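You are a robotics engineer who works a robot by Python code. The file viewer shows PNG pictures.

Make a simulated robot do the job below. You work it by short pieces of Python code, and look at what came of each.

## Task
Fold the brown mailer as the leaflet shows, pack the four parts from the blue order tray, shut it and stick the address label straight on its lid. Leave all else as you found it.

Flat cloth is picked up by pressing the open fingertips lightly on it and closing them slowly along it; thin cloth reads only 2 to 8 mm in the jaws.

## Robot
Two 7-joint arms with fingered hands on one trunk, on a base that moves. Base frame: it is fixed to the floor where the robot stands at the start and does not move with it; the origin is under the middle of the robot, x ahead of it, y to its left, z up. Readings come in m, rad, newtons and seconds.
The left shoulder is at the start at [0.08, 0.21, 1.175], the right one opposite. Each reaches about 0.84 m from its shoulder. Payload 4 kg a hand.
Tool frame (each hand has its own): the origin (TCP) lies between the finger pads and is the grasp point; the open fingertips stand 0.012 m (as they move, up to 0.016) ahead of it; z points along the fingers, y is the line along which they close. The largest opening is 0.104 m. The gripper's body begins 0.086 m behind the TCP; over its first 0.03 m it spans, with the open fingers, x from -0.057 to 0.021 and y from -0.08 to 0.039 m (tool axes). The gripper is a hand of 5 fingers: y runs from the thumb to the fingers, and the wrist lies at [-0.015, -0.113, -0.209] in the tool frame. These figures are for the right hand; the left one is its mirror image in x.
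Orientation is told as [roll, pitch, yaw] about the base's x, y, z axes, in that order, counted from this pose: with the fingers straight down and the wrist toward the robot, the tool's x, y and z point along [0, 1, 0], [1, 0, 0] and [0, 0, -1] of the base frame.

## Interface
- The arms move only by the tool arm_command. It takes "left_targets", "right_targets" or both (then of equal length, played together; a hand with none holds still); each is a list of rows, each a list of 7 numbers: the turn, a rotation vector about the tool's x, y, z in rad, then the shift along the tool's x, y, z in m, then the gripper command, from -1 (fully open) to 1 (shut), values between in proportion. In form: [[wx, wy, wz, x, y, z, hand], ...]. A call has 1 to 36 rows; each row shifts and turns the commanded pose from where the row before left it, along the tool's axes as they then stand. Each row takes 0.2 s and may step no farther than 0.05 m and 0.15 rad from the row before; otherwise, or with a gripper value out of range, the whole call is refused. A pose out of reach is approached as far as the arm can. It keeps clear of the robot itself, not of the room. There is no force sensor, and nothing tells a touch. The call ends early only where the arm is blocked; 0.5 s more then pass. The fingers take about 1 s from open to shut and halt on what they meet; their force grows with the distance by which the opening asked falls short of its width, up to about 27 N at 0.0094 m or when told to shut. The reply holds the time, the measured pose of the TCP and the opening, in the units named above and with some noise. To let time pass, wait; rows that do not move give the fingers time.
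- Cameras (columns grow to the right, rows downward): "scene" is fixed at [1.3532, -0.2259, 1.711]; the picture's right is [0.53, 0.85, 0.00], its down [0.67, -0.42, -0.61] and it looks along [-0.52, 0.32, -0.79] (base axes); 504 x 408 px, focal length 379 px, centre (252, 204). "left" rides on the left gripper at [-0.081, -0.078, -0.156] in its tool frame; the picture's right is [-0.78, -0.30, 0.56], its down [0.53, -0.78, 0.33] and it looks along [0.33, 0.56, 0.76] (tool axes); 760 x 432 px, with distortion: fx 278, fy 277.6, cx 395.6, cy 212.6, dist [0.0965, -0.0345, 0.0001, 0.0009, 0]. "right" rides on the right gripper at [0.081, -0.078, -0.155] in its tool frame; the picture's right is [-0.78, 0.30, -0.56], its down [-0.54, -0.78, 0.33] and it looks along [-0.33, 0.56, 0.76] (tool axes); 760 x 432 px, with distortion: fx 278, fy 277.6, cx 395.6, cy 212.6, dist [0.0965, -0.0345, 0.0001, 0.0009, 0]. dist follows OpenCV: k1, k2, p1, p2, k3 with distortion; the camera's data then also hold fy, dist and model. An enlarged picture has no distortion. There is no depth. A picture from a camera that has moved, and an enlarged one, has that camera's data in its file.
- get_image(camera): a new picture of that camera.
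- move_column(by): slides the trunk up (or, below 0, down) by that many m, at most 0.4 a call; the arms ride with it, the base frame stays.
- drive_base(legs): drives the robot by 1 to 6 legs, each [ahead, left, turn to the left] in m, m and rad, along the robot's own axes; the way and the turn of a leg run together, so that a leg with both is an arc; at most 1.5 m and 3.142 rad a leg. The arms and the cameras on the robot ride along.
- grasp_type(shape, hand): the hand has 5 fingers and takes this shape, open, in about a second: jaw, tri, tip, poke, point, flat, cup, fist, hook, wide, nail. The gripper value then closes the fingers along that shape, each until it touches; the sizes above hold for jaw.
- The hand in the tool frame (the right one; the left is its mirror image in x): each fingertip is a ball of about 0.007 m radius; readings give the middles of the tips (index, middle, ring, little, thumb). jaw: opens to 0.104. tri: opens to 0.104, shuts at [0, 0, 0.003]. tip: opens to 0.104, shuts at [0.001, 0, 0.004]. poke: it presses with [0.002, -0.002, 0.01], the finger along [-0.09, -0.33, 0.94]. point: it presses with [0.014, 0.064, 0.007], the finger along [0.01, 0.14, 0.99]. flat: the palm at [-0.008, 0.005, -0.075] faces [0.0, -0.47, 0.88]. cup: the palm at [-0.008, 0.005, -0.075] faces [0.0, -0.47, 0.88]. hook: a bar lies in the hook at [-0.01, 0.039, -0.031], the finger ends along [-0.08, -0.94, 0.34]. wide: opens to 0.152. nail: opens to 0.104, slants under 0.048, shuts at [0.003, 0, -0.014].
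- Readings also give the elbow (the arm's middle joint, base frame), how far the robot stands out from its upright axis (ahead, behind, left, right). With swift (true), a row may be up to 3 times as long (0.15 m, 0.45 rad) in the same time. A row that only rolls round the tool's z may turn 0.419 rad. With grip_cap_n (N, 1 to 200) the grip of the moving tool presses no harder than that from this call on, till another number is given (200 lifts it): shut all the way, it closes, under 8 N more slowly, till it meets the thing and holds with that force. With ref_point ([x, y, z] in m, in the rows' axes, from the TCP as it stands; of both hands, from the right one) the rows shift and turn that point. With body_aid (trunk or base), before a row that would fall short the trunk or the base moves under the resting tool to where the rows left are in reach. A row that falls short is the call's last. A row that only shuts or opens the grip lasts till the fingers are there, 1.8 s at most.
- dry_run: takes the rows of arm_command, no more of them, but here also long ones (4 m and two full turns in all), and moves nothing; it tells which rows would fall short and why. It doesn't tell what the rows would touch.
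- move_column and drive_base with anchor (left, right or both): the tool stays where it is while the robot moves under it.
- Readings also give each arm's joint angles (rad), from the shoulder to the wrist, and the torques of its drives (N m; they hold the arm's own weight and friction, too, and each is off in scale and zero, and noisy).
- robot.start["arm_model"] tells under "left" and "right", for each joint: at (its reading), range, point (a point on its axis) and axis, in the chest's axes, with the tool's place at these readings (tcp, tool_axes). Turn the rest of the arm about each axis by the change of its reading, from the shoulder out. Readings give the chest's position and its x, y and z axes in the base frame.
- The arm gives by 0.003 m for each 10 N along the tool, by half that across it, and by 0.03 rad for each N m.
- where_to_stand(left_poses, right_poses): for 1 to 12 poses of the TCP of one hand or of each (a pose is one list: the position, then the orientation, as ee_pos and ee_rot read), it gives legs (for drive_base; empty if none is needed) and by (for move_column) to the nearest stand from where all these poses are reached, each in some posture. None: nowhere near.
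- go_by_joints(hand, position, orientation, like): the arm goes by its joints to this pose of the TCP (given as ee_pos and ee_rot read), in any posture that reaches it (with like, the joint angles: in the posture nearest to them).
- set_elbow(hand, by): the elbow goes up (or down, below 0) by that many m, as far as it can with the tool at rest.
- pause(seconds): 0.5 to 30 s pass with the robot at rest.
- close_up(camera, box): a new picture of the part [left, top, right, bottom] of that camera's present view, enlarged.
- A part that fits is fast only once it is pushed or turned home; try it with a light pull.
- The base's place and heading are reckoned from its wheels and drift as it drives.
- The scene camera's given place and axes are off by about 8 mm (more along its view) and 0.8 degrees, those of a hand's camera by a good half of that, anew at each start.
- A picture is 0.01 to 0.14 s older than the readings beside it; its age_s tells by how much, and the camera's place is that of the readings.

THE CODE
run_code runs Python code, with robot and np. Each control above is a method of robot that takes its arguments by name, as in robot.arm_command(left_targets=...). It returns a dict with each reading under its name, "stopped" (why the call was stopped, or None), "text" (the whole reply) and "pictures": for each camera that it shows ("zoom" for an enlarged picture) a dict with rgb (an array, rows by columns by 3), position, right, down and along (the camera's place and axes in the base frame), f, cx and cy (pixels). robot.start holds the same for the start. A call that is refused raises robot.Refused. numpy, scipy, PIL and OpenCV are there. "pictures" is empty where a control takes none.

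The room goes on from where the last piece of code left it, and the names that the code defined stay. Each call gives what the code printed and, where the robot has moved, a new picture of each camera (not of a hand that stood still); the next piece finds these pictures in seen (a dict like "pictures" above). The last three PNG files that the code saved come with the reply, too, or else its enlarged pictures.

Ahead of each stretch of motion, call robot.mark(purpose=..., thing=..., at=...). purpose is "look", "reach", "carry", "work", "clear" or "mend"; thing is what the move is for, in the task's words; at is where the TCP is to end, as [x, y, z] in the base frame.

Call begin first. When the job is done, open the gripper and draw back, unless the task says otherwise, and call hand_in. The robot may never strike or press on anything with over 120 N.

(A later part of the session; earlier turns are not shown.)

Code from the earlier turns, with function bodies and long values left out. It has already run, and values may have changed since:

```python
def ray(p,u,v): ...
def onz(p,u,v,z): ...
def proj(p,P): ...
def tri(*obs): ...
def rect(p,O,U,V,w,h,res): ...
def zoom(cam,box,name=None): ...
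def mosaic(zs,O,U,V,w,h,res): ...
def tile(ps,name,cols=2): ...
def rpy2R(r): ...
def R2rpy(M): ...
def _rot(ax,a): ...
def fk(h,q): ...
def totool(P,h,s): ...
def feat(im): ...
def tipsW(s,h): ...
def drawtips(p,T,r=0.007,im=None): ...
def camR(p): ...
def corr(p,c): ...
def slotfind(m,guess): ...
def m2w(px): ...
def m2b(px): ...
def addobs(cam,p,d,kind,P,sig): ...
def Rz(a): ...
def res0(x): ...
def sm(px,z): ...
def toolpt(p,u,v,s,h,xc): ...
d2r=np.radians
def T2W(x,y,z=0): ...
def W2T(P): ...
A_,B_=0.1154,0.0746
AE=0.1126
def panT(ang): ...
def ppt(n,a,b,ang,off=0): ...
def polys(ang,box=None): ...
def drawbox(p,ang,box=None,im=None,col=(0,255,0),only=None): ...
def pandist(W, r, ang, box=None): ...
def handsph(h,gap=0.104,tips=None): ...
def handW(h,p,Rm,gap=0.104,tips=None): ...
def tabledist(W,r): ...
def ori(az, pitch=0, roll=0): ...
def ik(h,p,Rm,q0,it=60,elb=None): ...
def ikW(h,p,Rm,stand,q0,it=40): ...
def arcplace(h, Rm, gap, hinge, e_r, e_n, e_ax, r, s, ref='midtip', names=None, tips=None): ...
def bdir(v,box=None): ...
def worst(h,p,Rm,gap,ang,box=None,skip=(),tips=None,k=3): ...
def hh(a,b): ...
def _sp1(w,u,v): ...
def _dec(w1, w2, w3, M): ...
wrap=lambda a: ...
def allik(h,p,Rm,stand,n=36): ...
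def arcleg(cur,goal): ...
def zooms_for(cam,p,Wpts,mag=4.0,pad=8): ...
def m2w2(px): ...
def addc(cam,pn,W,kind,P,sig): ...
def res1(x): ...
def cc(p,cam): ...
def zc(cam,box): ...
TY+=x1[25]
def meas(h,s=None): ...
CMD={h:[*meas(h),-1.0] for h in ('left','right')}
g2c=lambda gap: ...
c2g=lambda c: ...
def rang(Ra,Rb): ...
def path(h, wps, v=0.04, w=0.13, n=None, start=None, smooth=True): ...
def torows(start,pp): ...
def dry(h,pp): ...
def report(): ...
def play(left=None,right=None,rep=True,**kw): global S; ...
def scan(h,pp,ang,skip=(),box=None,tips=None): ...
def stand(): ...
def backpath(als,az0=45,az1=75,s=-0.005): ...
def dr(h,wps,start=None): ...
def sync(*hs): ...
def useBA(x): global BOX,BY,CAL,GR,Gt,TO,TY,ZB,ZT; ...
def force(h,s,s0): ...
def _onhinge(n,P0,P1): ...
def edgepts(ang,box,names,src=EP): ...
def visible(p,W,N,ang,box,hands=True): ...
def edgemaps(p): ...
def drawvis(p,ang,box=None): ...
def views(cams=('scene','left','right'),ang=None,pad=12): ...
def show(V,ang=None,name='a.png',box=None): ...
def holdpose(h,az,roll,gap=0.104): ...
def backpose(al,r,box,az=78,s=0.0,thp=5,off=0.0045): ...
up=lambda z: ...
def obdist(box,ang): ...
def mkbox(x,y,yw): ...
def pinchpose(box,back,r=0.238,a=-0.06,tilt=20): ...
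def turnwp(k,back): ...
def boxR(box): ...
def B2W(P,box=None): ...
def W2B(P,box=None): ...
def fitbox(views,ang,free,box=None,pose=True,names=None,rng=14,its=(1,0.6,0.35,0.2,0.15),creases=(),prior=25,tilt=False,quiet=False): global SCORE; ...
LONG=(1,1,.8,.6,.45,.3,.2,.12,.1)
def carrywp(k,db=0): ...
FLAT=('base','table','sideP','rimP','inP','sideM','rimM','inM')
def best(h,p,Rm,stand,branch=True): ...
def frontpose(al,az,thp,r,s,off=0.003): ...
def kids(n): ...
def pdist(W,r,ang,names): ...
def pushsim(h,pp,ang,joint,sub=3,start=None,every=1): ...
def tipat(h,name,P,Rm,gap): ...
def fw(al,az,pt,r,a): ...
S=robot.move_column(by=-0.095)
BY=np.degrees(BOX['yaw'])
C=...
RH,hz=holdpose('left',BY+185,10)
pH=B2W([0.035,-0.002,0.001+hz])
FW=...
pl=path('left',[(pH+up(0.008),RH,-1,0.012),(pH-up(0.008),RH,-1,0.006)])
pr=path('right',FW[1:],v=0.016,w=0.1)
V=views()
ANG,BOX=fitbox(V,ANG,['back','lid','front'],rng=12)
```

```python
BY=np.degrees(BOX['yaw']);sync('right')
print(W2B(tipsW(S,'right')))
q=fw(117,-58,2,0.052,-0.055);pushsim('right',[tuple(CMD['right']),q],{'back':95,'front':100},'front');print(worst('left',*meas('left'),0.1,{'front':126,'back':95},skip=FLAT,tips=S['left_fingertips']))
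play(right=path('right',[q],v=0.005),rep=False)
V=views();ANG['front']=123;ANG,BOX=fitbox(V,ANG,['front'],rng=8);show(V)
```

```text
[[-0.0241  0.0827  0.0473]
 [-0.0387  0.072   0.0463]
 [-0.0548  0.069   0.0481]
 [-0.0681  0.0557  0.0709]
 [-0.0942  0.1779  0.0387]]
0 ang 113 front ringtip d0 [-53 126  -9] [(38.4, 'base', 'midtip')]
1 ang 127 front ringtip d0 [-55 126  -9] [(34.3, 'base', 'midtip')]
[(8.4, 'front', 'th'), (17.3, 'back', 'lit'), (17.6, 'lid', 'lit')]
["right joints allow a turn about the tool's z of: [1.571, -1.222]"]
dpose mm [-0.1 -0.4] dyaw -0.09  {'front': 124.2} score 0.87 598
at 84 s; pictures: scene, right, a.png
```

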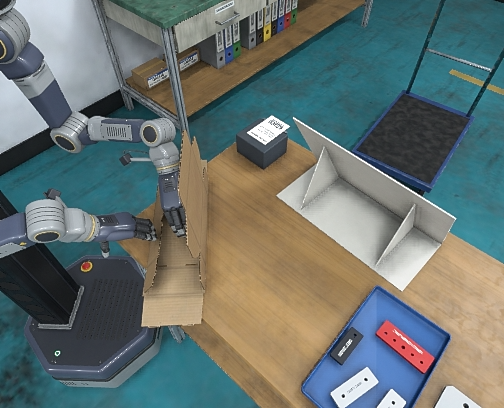

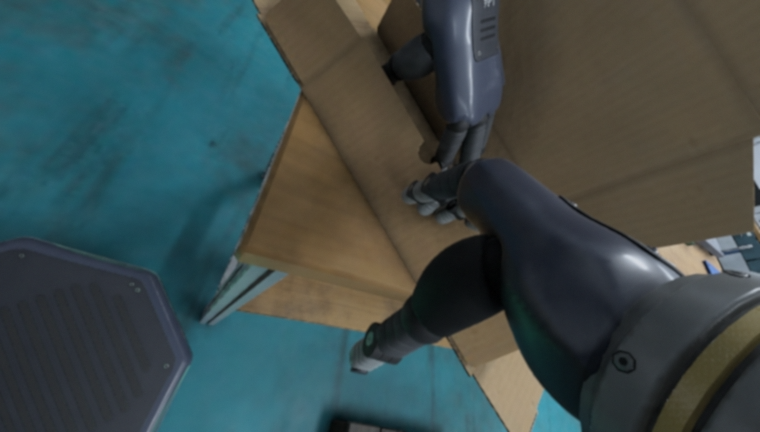

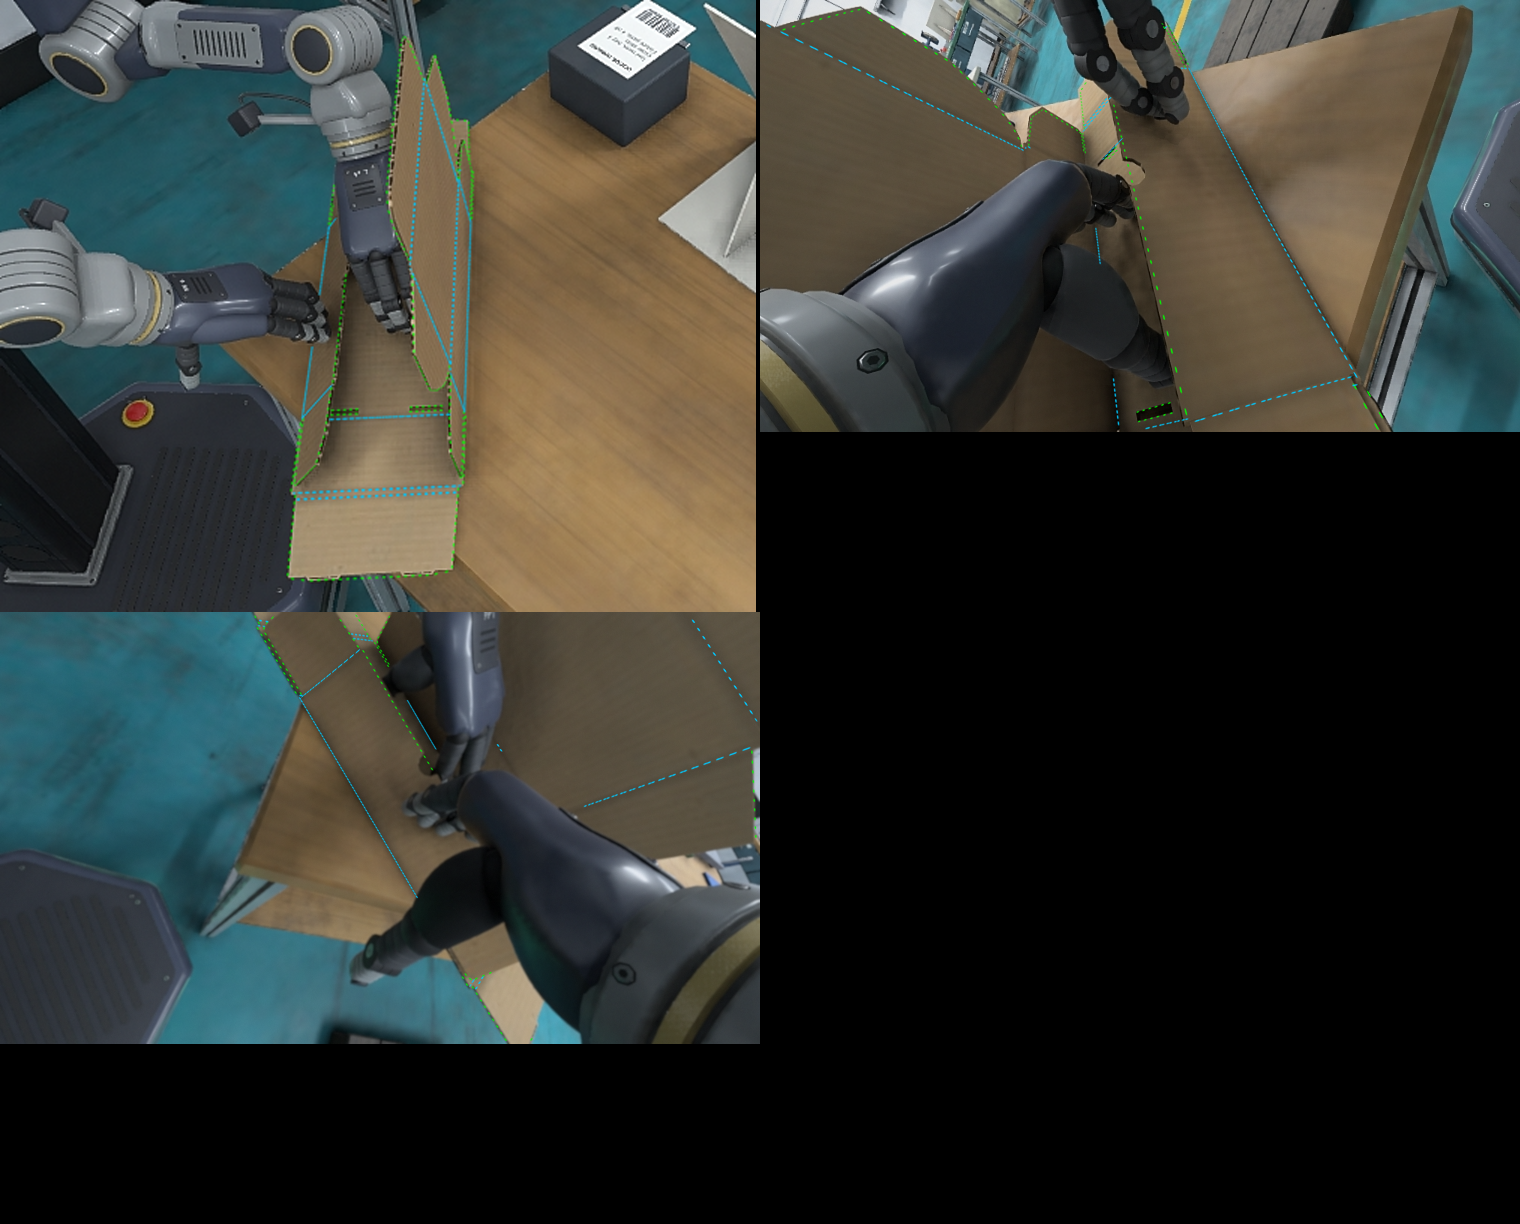

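```python
def mir(h,a): return a if h=='right' else -a
def oriB(h,az,pt=0,rl=0): return ori(BY+az,pt,rl) if h=='right' else ori(BY+180-az,pt,-rl)
def tp(h,name,P,az,pt=0,rl=0,gap=0.104): return tipat(h,name,[mir(h,P[0]),P[1],P[2]],oriB(h,az,pt,rl),gap)
def earpt(fb,e,r,z,off=0.009):
    t=d2r(e);sg=1 if fb=='F' else -1
    return [-AE-r*np.cos(t)-off*np.sin(t),sg*(B_-r*np.sin(t)+off*np.cos(t)),z]
def frontear(h,emax=124): return [tp(h,'midtip',earpt('F',e,r,0.03,off),az,6) for e,r,az,off in [(-22,0.04,-62,0.012),(0,0.04,-58,0.016),(30,0.042,-40,0.012),(60,0.046,-25,0.01),(90,0.05,-8,0.01),(emax,0.058,8,0.015)]]
def backear(h,emax=124): return [tp(h,'idxtip',earpt('B',e,r,0.03,off),az,8) for e,r,az,off in [(-10,0.058,-6,0.009),(10,0.059,-8,0.009),(35,0.059,-16,0.009),(60,0.057,-28,0.009),(90,0.055,-35,0.009),(emax,0.055,-35,0.011)]]
A0={'back':94,'lid':1.5,'front':90}
FE=frontear('right');pushsim('right',FE,A0,'earFM',sub=6)
BE=backear('right');pushsim('right',BE,{**A0,'earFM':90},'earBM',sub=6)
print([hh(meas('left'),q[:2]) for q in (FE[-1],BE[-1])],[best('right',*q[:2],stand())[:2] for q in FE[::2]+BE[::2]])
sync('right')
pr=path('right',[fw(95,-58,4,0.05,-0.07),fw(62,-60,6,0.05,-0.11),FE[0]],v=0.022)
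scan('right',pr[3:],A0);print(dr('right',pr+FE[1:]))
robot.mark(purpose='reach',thing='right front ear of the mailer',at=FE[0][0].round(3).tolist())
play(right=pr)
V=views();ANG['front']=90;ANG,BOX=fitbox(V,ANG,['front','earFM','earFP'],rng=14);show(V)
```

```text
0 ang 0 earFM littip d4 [-175  127  -13] [(30.0, 'front', 'mid')]
1 ang 7 earFM littip d0 [-180  127   -9] [(25.6, 'sideM', 'midtip')]
2 ang 35 earFM ring d0 [-170  126  -11] [(22.0, 'sideM', 'midtip')]
3 ang 64 earFM mid d0 [-157  123  -11] [(22.0, 'sideM', 'midtip')]
4 ang 94 earFM mid d1 [-162  123  -11] [(10.7, 'inM', 'thtip')]
5 ang 126 earFM idxtip d0 [-155  105   -9] [(10.7, 'inM', 'thtip')]
0 ang 0 earBM idx d9 [-177 -127  -20] [(14.1, 'table', 'thtip')]
1 ang 10 earBM idx d1 [-180 -128  -11] [(20.5, 'inM', 'thtip')]
2 ang 34 earBM idxtip d1 [-171 -106  -10] [(12.2, 'inM', 'thtip')]
3 ang 59 earBM idxtip d0 [-168 -108   -9] [(6.1, 'inM', 'thtip')]
4 ang 90 earBM idxtip d0 [-165 -108   -9] [(6.1, 'inM', 'thtip')]
5 ang 129 earBM mid d0 [-147 -125  -10] [(5.2, 'back', 'littip')]
[(np.float64(47.8), 'mid', 'ring'), (np.float64(48.7), 'mid', 'idxtip')] [(0.243, 0.64), (0.315, 0.63), (0.419, 0.69), (0.559, 0.68), (0.49, 0.86), (0.393, 0.61)]
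right 3 [((5.2, 'earFM', 'littip'), 2), ((11.2, 'earFM', 'littip'), 1), ((11.7, 'earFM', 'littip'), 0)]
every row is in reach
["right joints allow a turn about the tool's z of: [0.873, -1.745]"]
left box [34.6 -1.7 10.5] err mm [-0.6 -2.   7. ] deg [ 0.3 -0.4  0.1] gap 0.0931 q [ 0.05  0.24 -0.34  1.56  0.61 -1.34 -1.18] tau [-1.29, 2.3, -1.18, 0.42, -0.79, -0.45, -0.05] elbow [0.3638, -0.2317, 0.9845]
right box [-165.6  156.    25.9] err mm [-2.3 -2.  -1.9] deg [-0.5 -0.1 -0.4] gap 0.1036 q [-0.36 -0.61  0.5   2.16  0.75 -1.02 -0.74] tau [-0.7, -1.21, 0.47, 7.5, 0.4, 0.74, 0.0] elbow [0.6698, -0.6729, 1.0432]
dpose mm [-0.2 -0.1] dyaw 0.15  {'front': 96.7, 'earFM': -1.3, 'earFP': 1.5} score 0.86 621
at 89 s; pictures: scene, right, a.png
```

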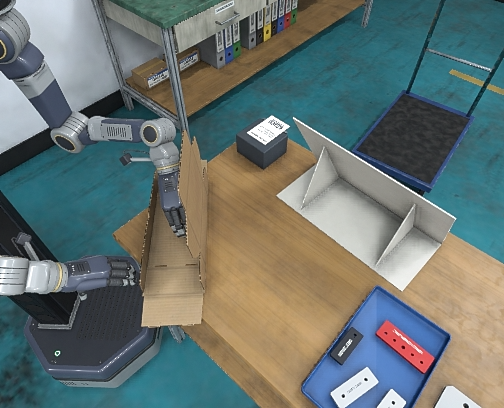

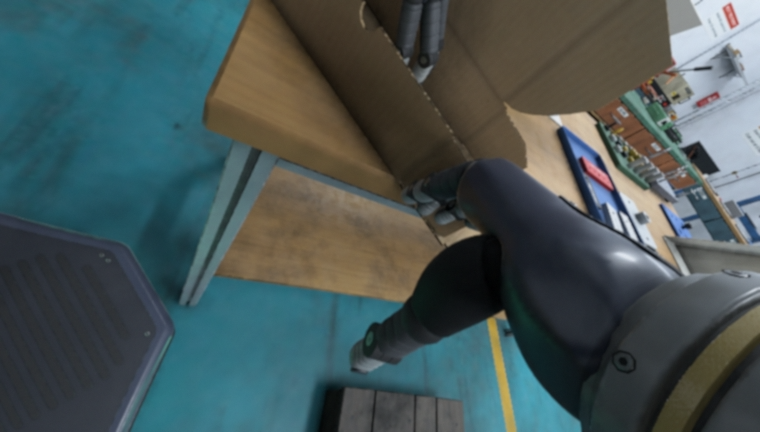

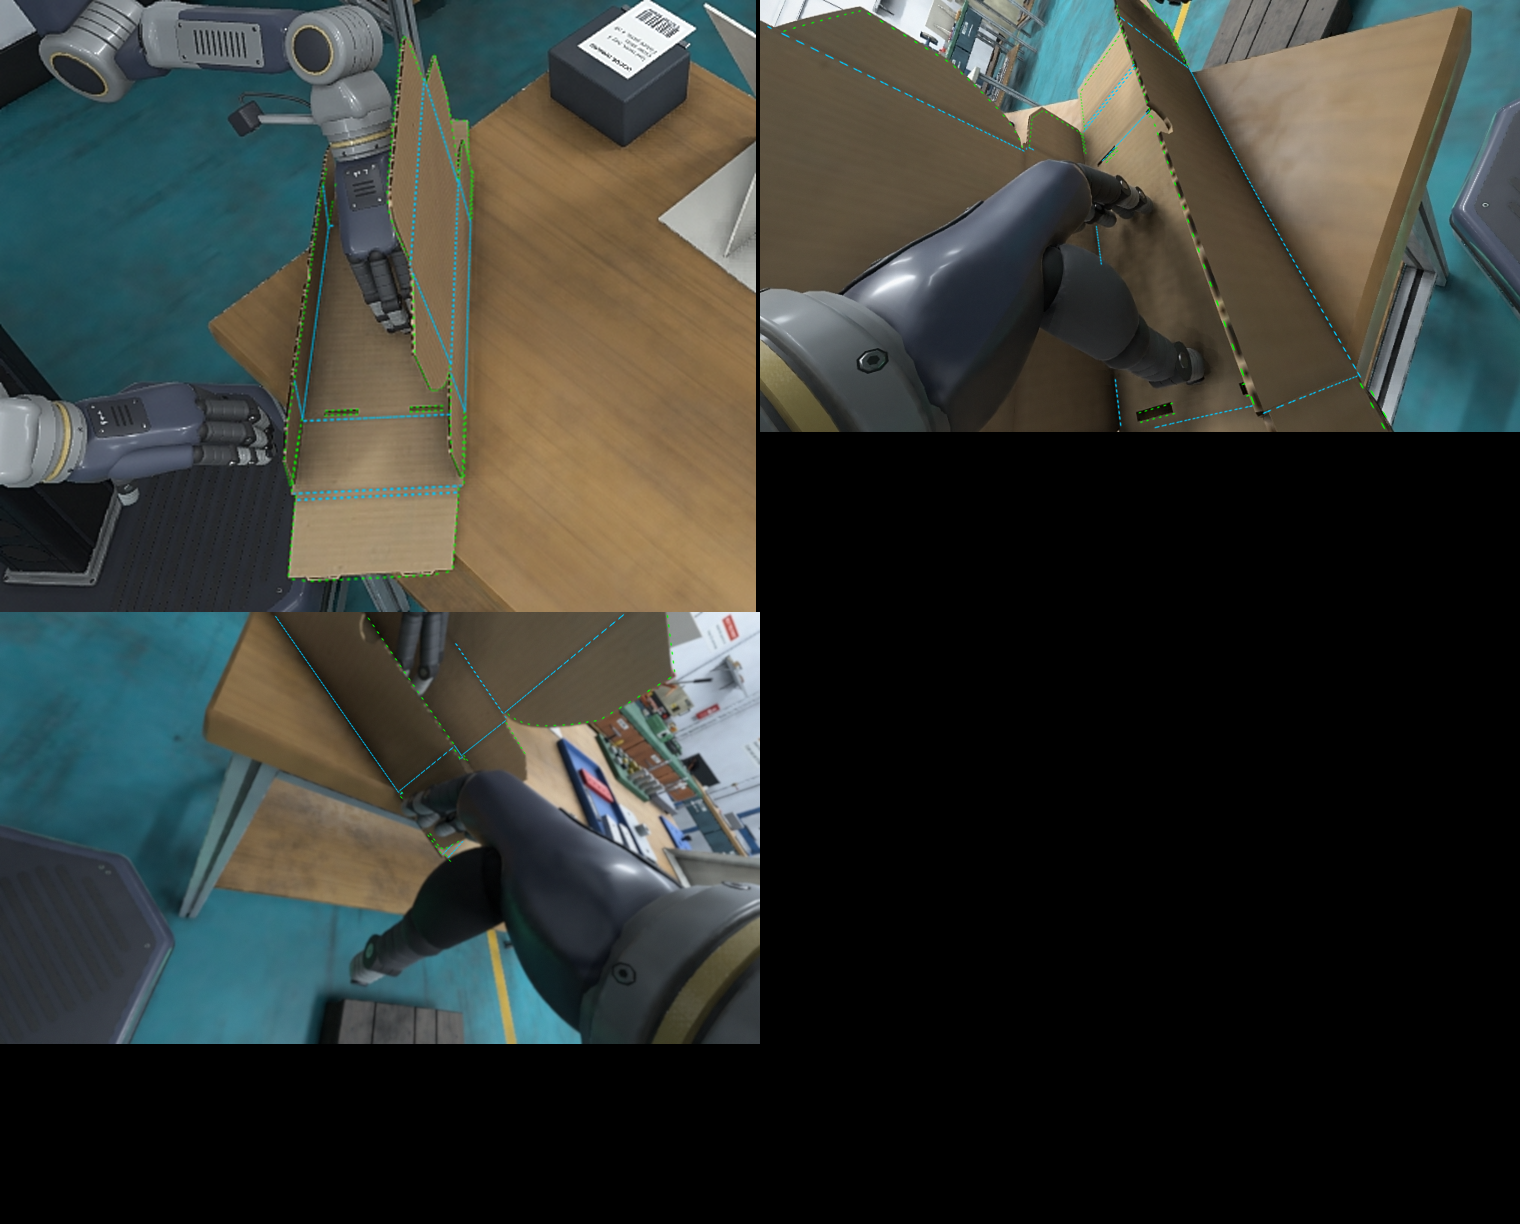

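```python
BY=np.degrees(BOX['yaw']);sync('right')
FE=frontear('right',119)
pr=path('right',FE[1:],v=0.018,w=0.11)
robot.mark(purpose='work',thing='right front ear of the mailer',at=FE[-1][0].round(3).tolist())
play(right=pr)
V=views();ANG.update(front=92,earFM=120,earFP=0);ANG,BOX=fitbox(V,ANG,['front','earFM','sideM'],rng=12);show(V)
```

```text
["right joints allow a turn about the tool's z of: [3.316, -1.92]"]
left box [35.  -1.9 10.6] err mm [-0.4 -2.2  7.1] deg [ 0.2 -0.4  0.1] gap 0.092 q [ 0.05  0.24 -0.34  1.57  0.61 -1.34 -1.18] tau [-0.81, 2.14, -0.17, 0.5, -0.51, -0.47, -0.06] elbow [0.3638, -0.2317, 0.9845]
right box [-157.8   20.2   27.1] err mm [-0.1  0.9 -0.7] deg [-0.1  0.1 -0. ] gap 0.1036 q [ 0.16  0.49  0.1   1.25  0.69 -2.02 -1.81] tau [-1.26, 9.61, -0.26, 6.16, 0.93, -0.38, -0.03] elbow [0.788, -0.3927, 1.0057]
dpose mm [0.  0.7] dyaw -0.0  {'front': 92.7, 'earFM': 119.2, 'sideM': 2.2} score 0.82 643
at 94 s; pictures: scene, right, a.png
```

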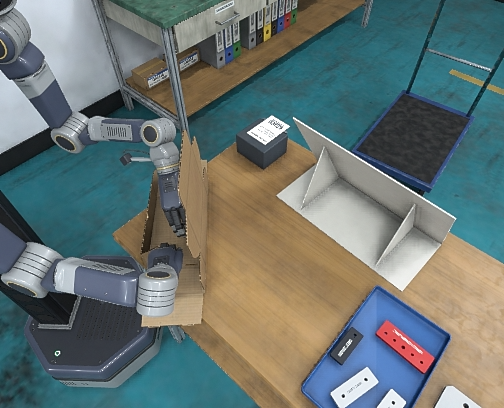

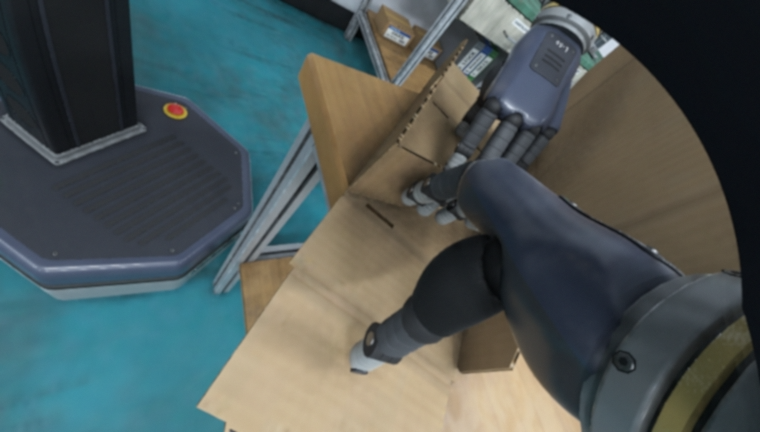

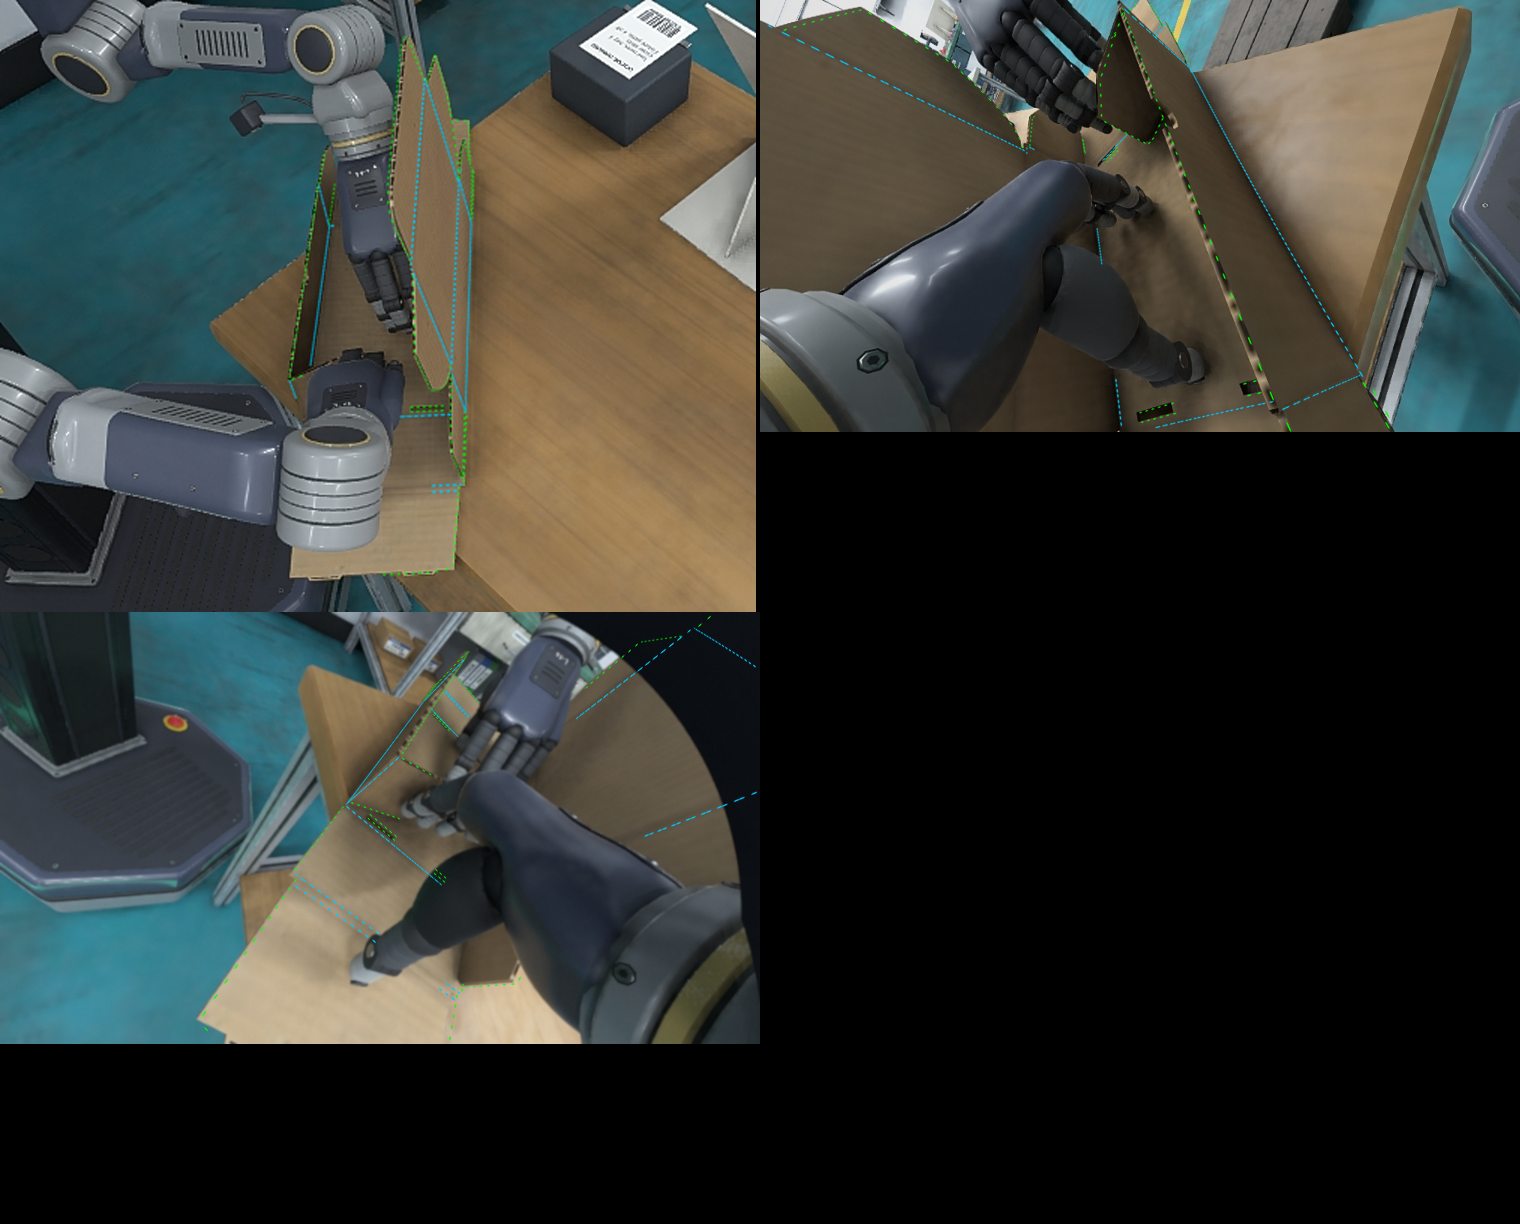

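```python
sync('right')
def backear(h,emax=120): return [tp(h,'idxtip',earpt('B',e,r,0.033,off),az,pt) for e,r,az,off,pt in [(-10,0.058,-8,0.009,8),(10,0.059,-10,0.009,8),(35,0.059,-17,0.009,7),(60,0.057,-28,0.009,6),(90,0.056,-33,0.009,5),(emax,0.057,-33,0.014,5)]]
BE=backear('right');pushsim('right',BE,{**ANG,'earFM':90},'earBM',sub=6)
pr=path('right',[(*tp('right','idxtip',[-0.15,0.02,0.034],0,6),0.025),tp('right','idxtip',[-0.212,-0.03,0.036],-6,6),tp('right','idxtip',[-0.208,-0.092,0.034],-8,8),BE[0]],v=0.035)
scan('right',pr[3:],{**ANG,'earFM':90});print(dr('right',pr+BE[1:]))
robot.mark(purpose='reach',thing='right back ear of the mailer',at=BE[0][0].round(3).tolist())
play(right=pr)
V=views();ANG.update(earFM=92,sideM=0);ANG,BOX=fitbox(V,ANG,['front','earFM','back','lid','earBM'],rng=12);show(V)
```

```text
0 ang 0 earBM idx d10 [-177 -130  -20] [(18.1, 'table', 'thtip')]
1 ang 9 earBM idx d0 [-180 -131  -11] [(18.3, 'inM', 'thtip')]
2 ang 33 earBM idxtip d0 [-170 -110   -9] [(11.5, 'inM', 'thtip')]
3 ang 59 earBM idxtip d0 [-167 -111   -9] [(7.7, 'inM', 'thtip')]
4 ang 90 earBM idxtip d0 [-166 -112   -9] [(11.0, 'inM', 'thtip')]
5 ang 121 earBM mid d0 [-149 -128  -10] [(8.9, 'back', 'littip')]
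right 5 [((10.8, 'earBM', 'idx'), 4), ((14.5, 'earBM', 'littip'), 0), ((23.0, 'inM', 'idxtip'), 2)]
every row is in reach
["right joints allow a turn about the tool's z of: [4.189, -0.524]"]
left box [34.9 -2.3 10.6] err mm [-0.5 -1.9  7.1] deg [ 0.2 -0.5 -0. ] gap 0.0921 q [ 0.05  0.24 -0.34  1.57  0.61 -1.34 -1.18] tau [-0.78, 1.51, 0.14, 0.48, -0.53, -0.44, -0.05] elbow [0.3638, -0.2317, 0.9845]
right box [-226.3  -90.1   27.9] err mm [ 1.   1.2 -0.4] deg [-0.2  0.   0.2] gap 0.103 q [ 0.3   0.84  0.09  0.69  0.69 -1.75 -1.81] tau [-0.3, 14.58, 0.44, 6.16, 0.97, -0.39, -0.06] elbow [0.8635, -0.3492, 1.0659]
dpose mm [-1.1 -1.2] dyaw 0.06  {'front': 90.7, 'earFM': 89.5, 'back': 95.5, 'lid': 0.3, 'earBM': -0.2} score 0.82 630
at 99 s; pictures: scene, right, a.png
```

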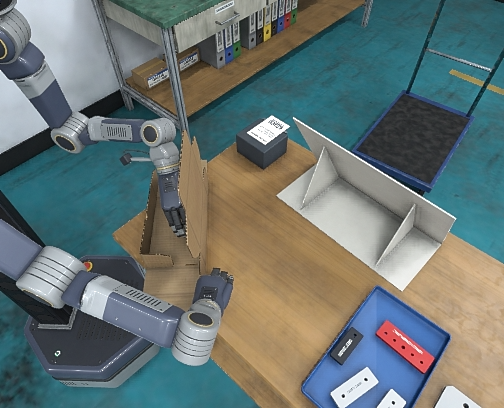

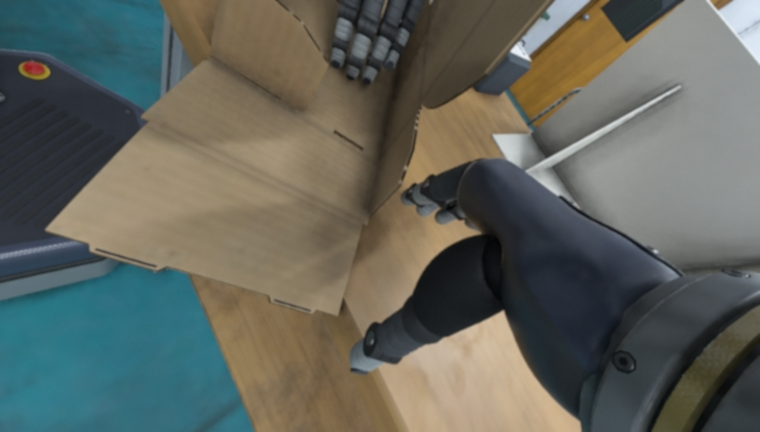

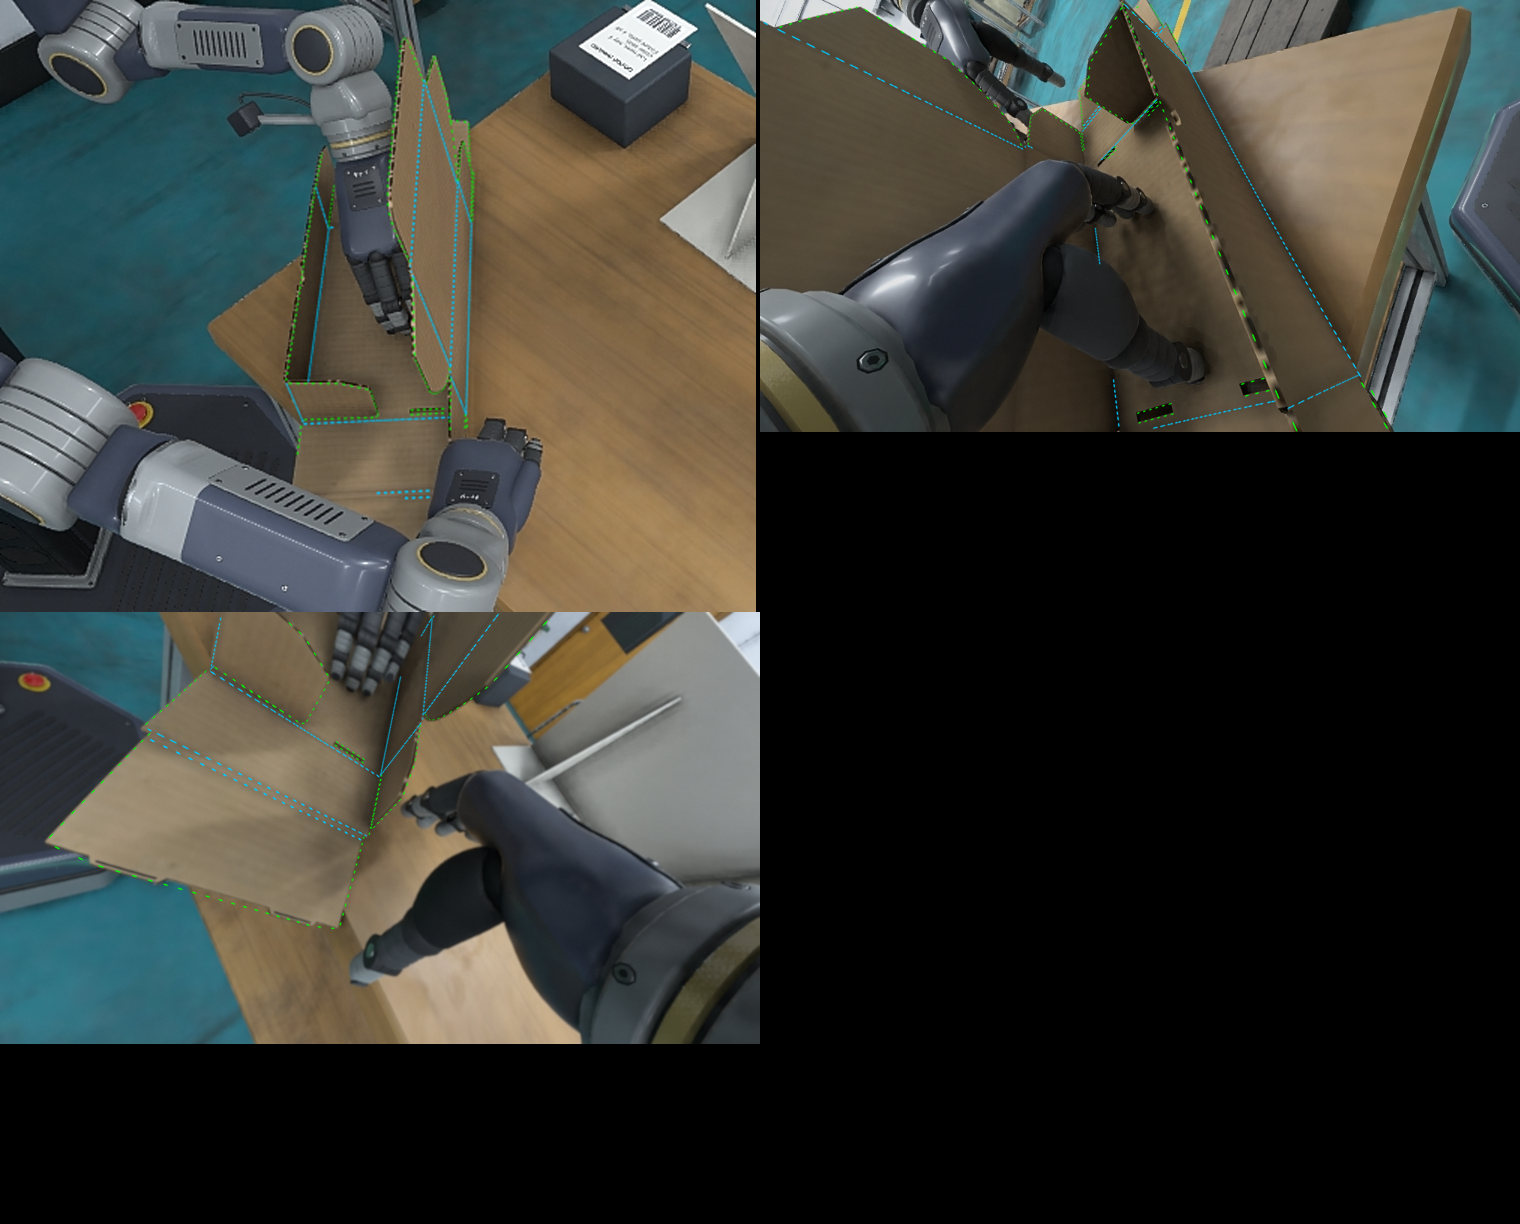

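```python
BY=np.degrees(BOX['yaw']);sync('right');ANG['earBM']=0
BE=backear('right',120)
pr=path('right',BE[1:],v=0.018,w=0.11);scan('right',pr,ANG,skip=('earBM',))
robot.mark(purpose='work',thing='right back ear of the mailer',at=BE[-1][0].round(3).tolist())
play(right=pr)
V=views();ANG.update(back=92,earBM=120);ANG,BOX=fitbox(V,ANG,['front','earFM','back','lid','earBM'],rng=10);show(V)
```

```text
right 9 [((7.5, 'earFM', 'idx'), 7), ((8.2, 'back', 'littip'), 8), ((12.8, 'inM', 'thtip'), 4)]
["right joints allow a turn about the tool's z of: [4.538, -2.618]"]
left box [35.4  2.  12.5] err mm [-1.1  1.3  9. ] deg [ 0.3 -1.8 -0.9] gap 0.0916 q [ 0.06  0.22 -0.33  1.58  0.64 -1.35 -1.22] tau [-2.67, 3.95, -1.13, -0.71, -0.92, 2.05, 0.1] elbow [0.3649, -0.2328, 0.9851]
right box [-160.1    5.3   34. ] err mm [-11.   -3.6   2.7] deg [ 1.2  0.7 -2.8] gap 0.1037 q [ 0.15  0.23  0.15  1.61  0.7  -1.61 -1.21] tau [-9.85, 1.03, -7.82, 4.08, 3.28, -3.75, -0.2] elbow [0.7396, -0.4522, 0.9864]
dpose mm [-3.9 -5.5] dyaw -0.01  {'front': 87.7, 'earFM': 80.6, 'back': 95.7, 'lid': -1.1, 'earBM': 118.6} score 0.19 572
at 103 s; pictures: scene, right, left, a.png
```

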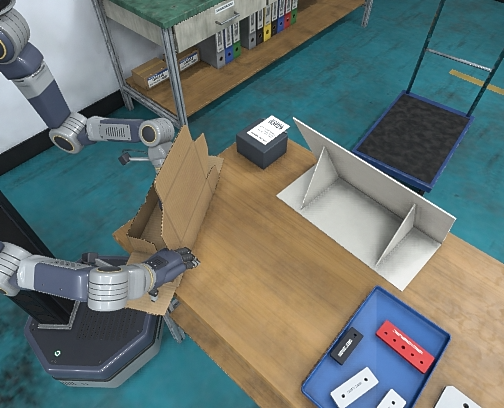

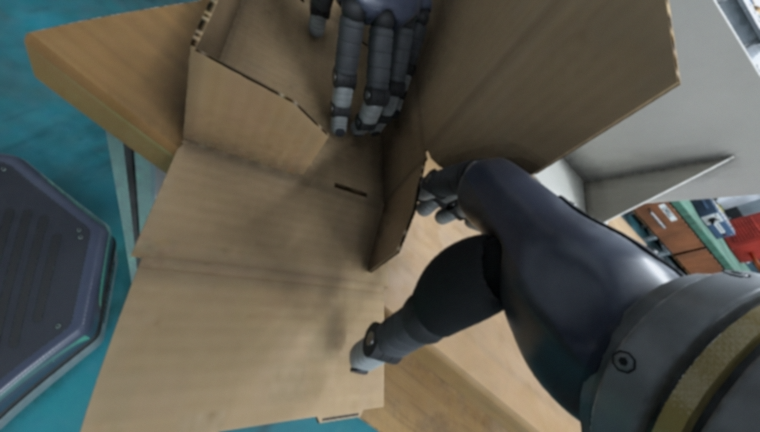

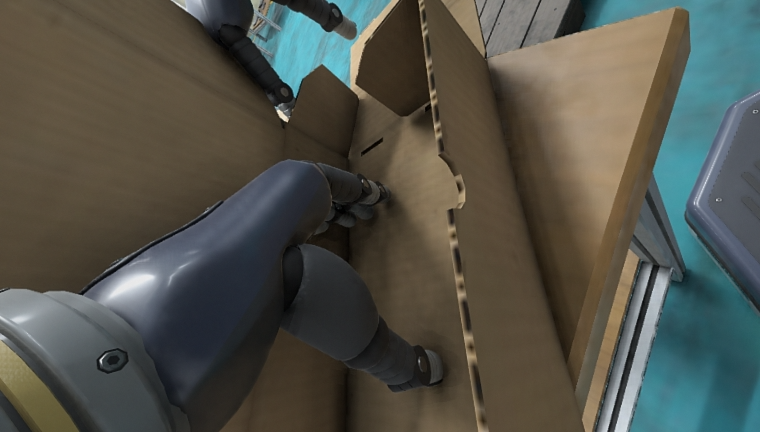

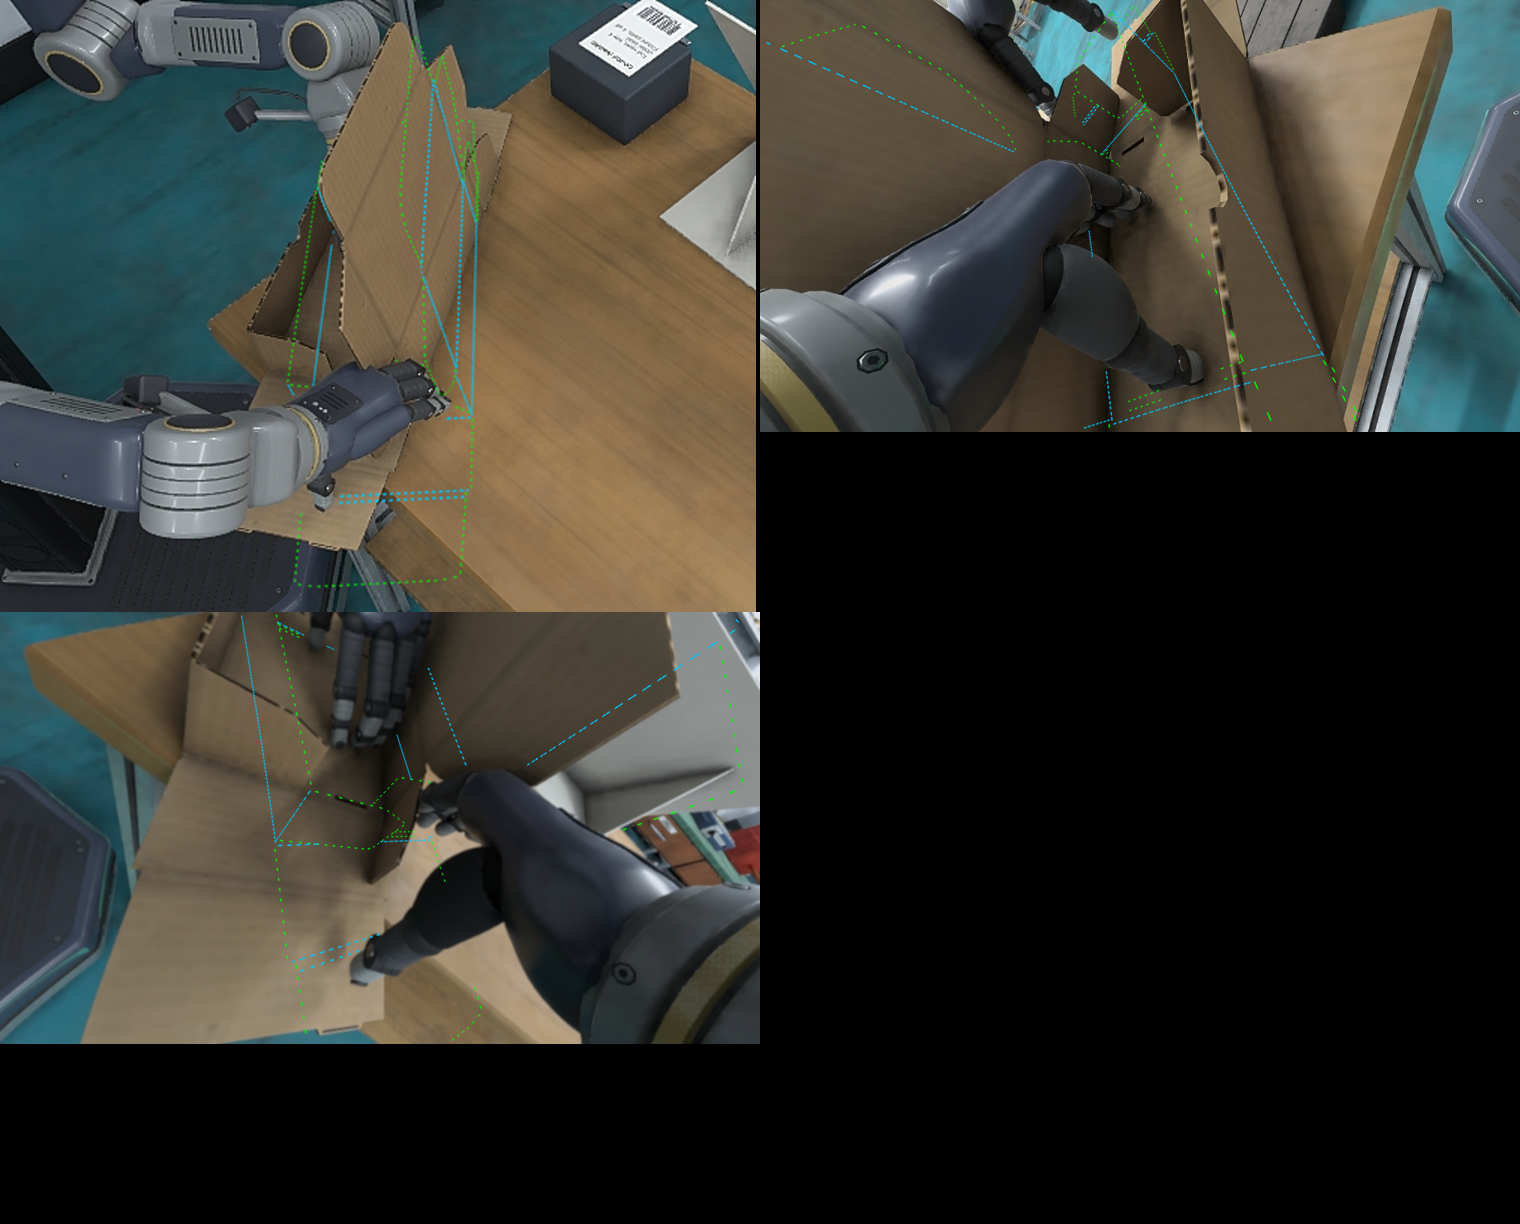

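```python
tile([zoom('right',[320,130,480,290]),zoom('left',[260,50,420,160]),zoom('scene',[140,230,224,310]),zoom('right',[345,235,425,285])],'b.png')
print(S['right_fingertips'],S['left_fingertips'])
BOXo=dict(BOX)
pm,Rm=meas('right')
robot.mark(purpose='mend',thing='right back ear (jammed; back off)',at=(pm+bdir([-0.025,-0.03,0])).round(3).tolist())
play(right=path('right',[(pm+bdir([-0.008,-0.006,0]),CMD['right'][1],-1),(pm+bdir([-0.03,-0.028,0.0]),CMD['right'][1],-1)],v=0.012))
V=views()
cands=[]
for dy in (-14,-20):
    b=dict(p=B2W([0.012,0.02,0],BOXo),yaw=BOXo['yaw']+d2r(dy));a,b=fitbox(V,{'back':98,'lid':0,'front':91,'earFM':91,'earBM':5},['back','lid','earBM','front','earFM'],box=b,rng=25,its=LONG);cands.append((SCORE,a,b))
_,ANG,BOX=max(cands,key=lambda c:c[0]);show(V);print(W2T(BOX['p']),np.degrees(BOX['yaw']-TY))
```

```text
[[0.0033, 0.0578, 0.003], [-0.0115, 0.058, 0.0047], [-0.0287, 0.059, 0.0002], [-0.043, 0.0567, -0.0194], [-0.0003, -0.0586, 0.0023]] [[-0.0032, 0.0432, 0.0057], [0.0114, 0.0592, 0.0041], [0.0274, 0.0603, 0.0011], [0.0398, 0.0554, -0.0179], [-0.0015, -0.0574, 0.0005]]
["right joints allow a turn about the tool's z of: [4.538, -2.443]"]
left box [40.7  4.5 10.1] err mm [ 0.3 -1.7  6.6] deg [ 0.5 -0.4 -0.5] gap 0.0925 q [ 0.05  0.24 -0.34  1.57  0.62 -1.35 -1.19] tau [-0.61, 2.95, -0.07, 0.61, -0.38, 0.52, 0.02] elbow [0.3687, -0.2304, 0.9862]
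right box [-186.1  -18.3   34.7] err mm [ 0.1 -1.1  0.7] deg [ 0.2 -0.2  0. ] gap 0.1023 q [ 0.21  0.38  0.15  1.44  0.67 -1.66 -1.31] tau [-0.56, 9.4, -0.15, 6.78, 0.86, 0.12, -0.06] elbow [0.7718, -0.4211, 0.9937]
dpose mm [23.9  5.4] dyaw -1.54  {'back': 82.7, 'lid': 22.1, 'earBM': 15.5, 'front': 90.8, 'earFM': 88.2} score 0.63 522
dpose mm [23.   7.9] dyaw 4.5  {'back': 82.3, 'lid': 19.9, 'earBM': 15.8, 'front': 90.6, 'earFM': 88.4} score 0.63 528
[0.093  0.1394 0.8527] 119.26292393114834
at 109 s; pictures: scene, right, b.png, a.png
```

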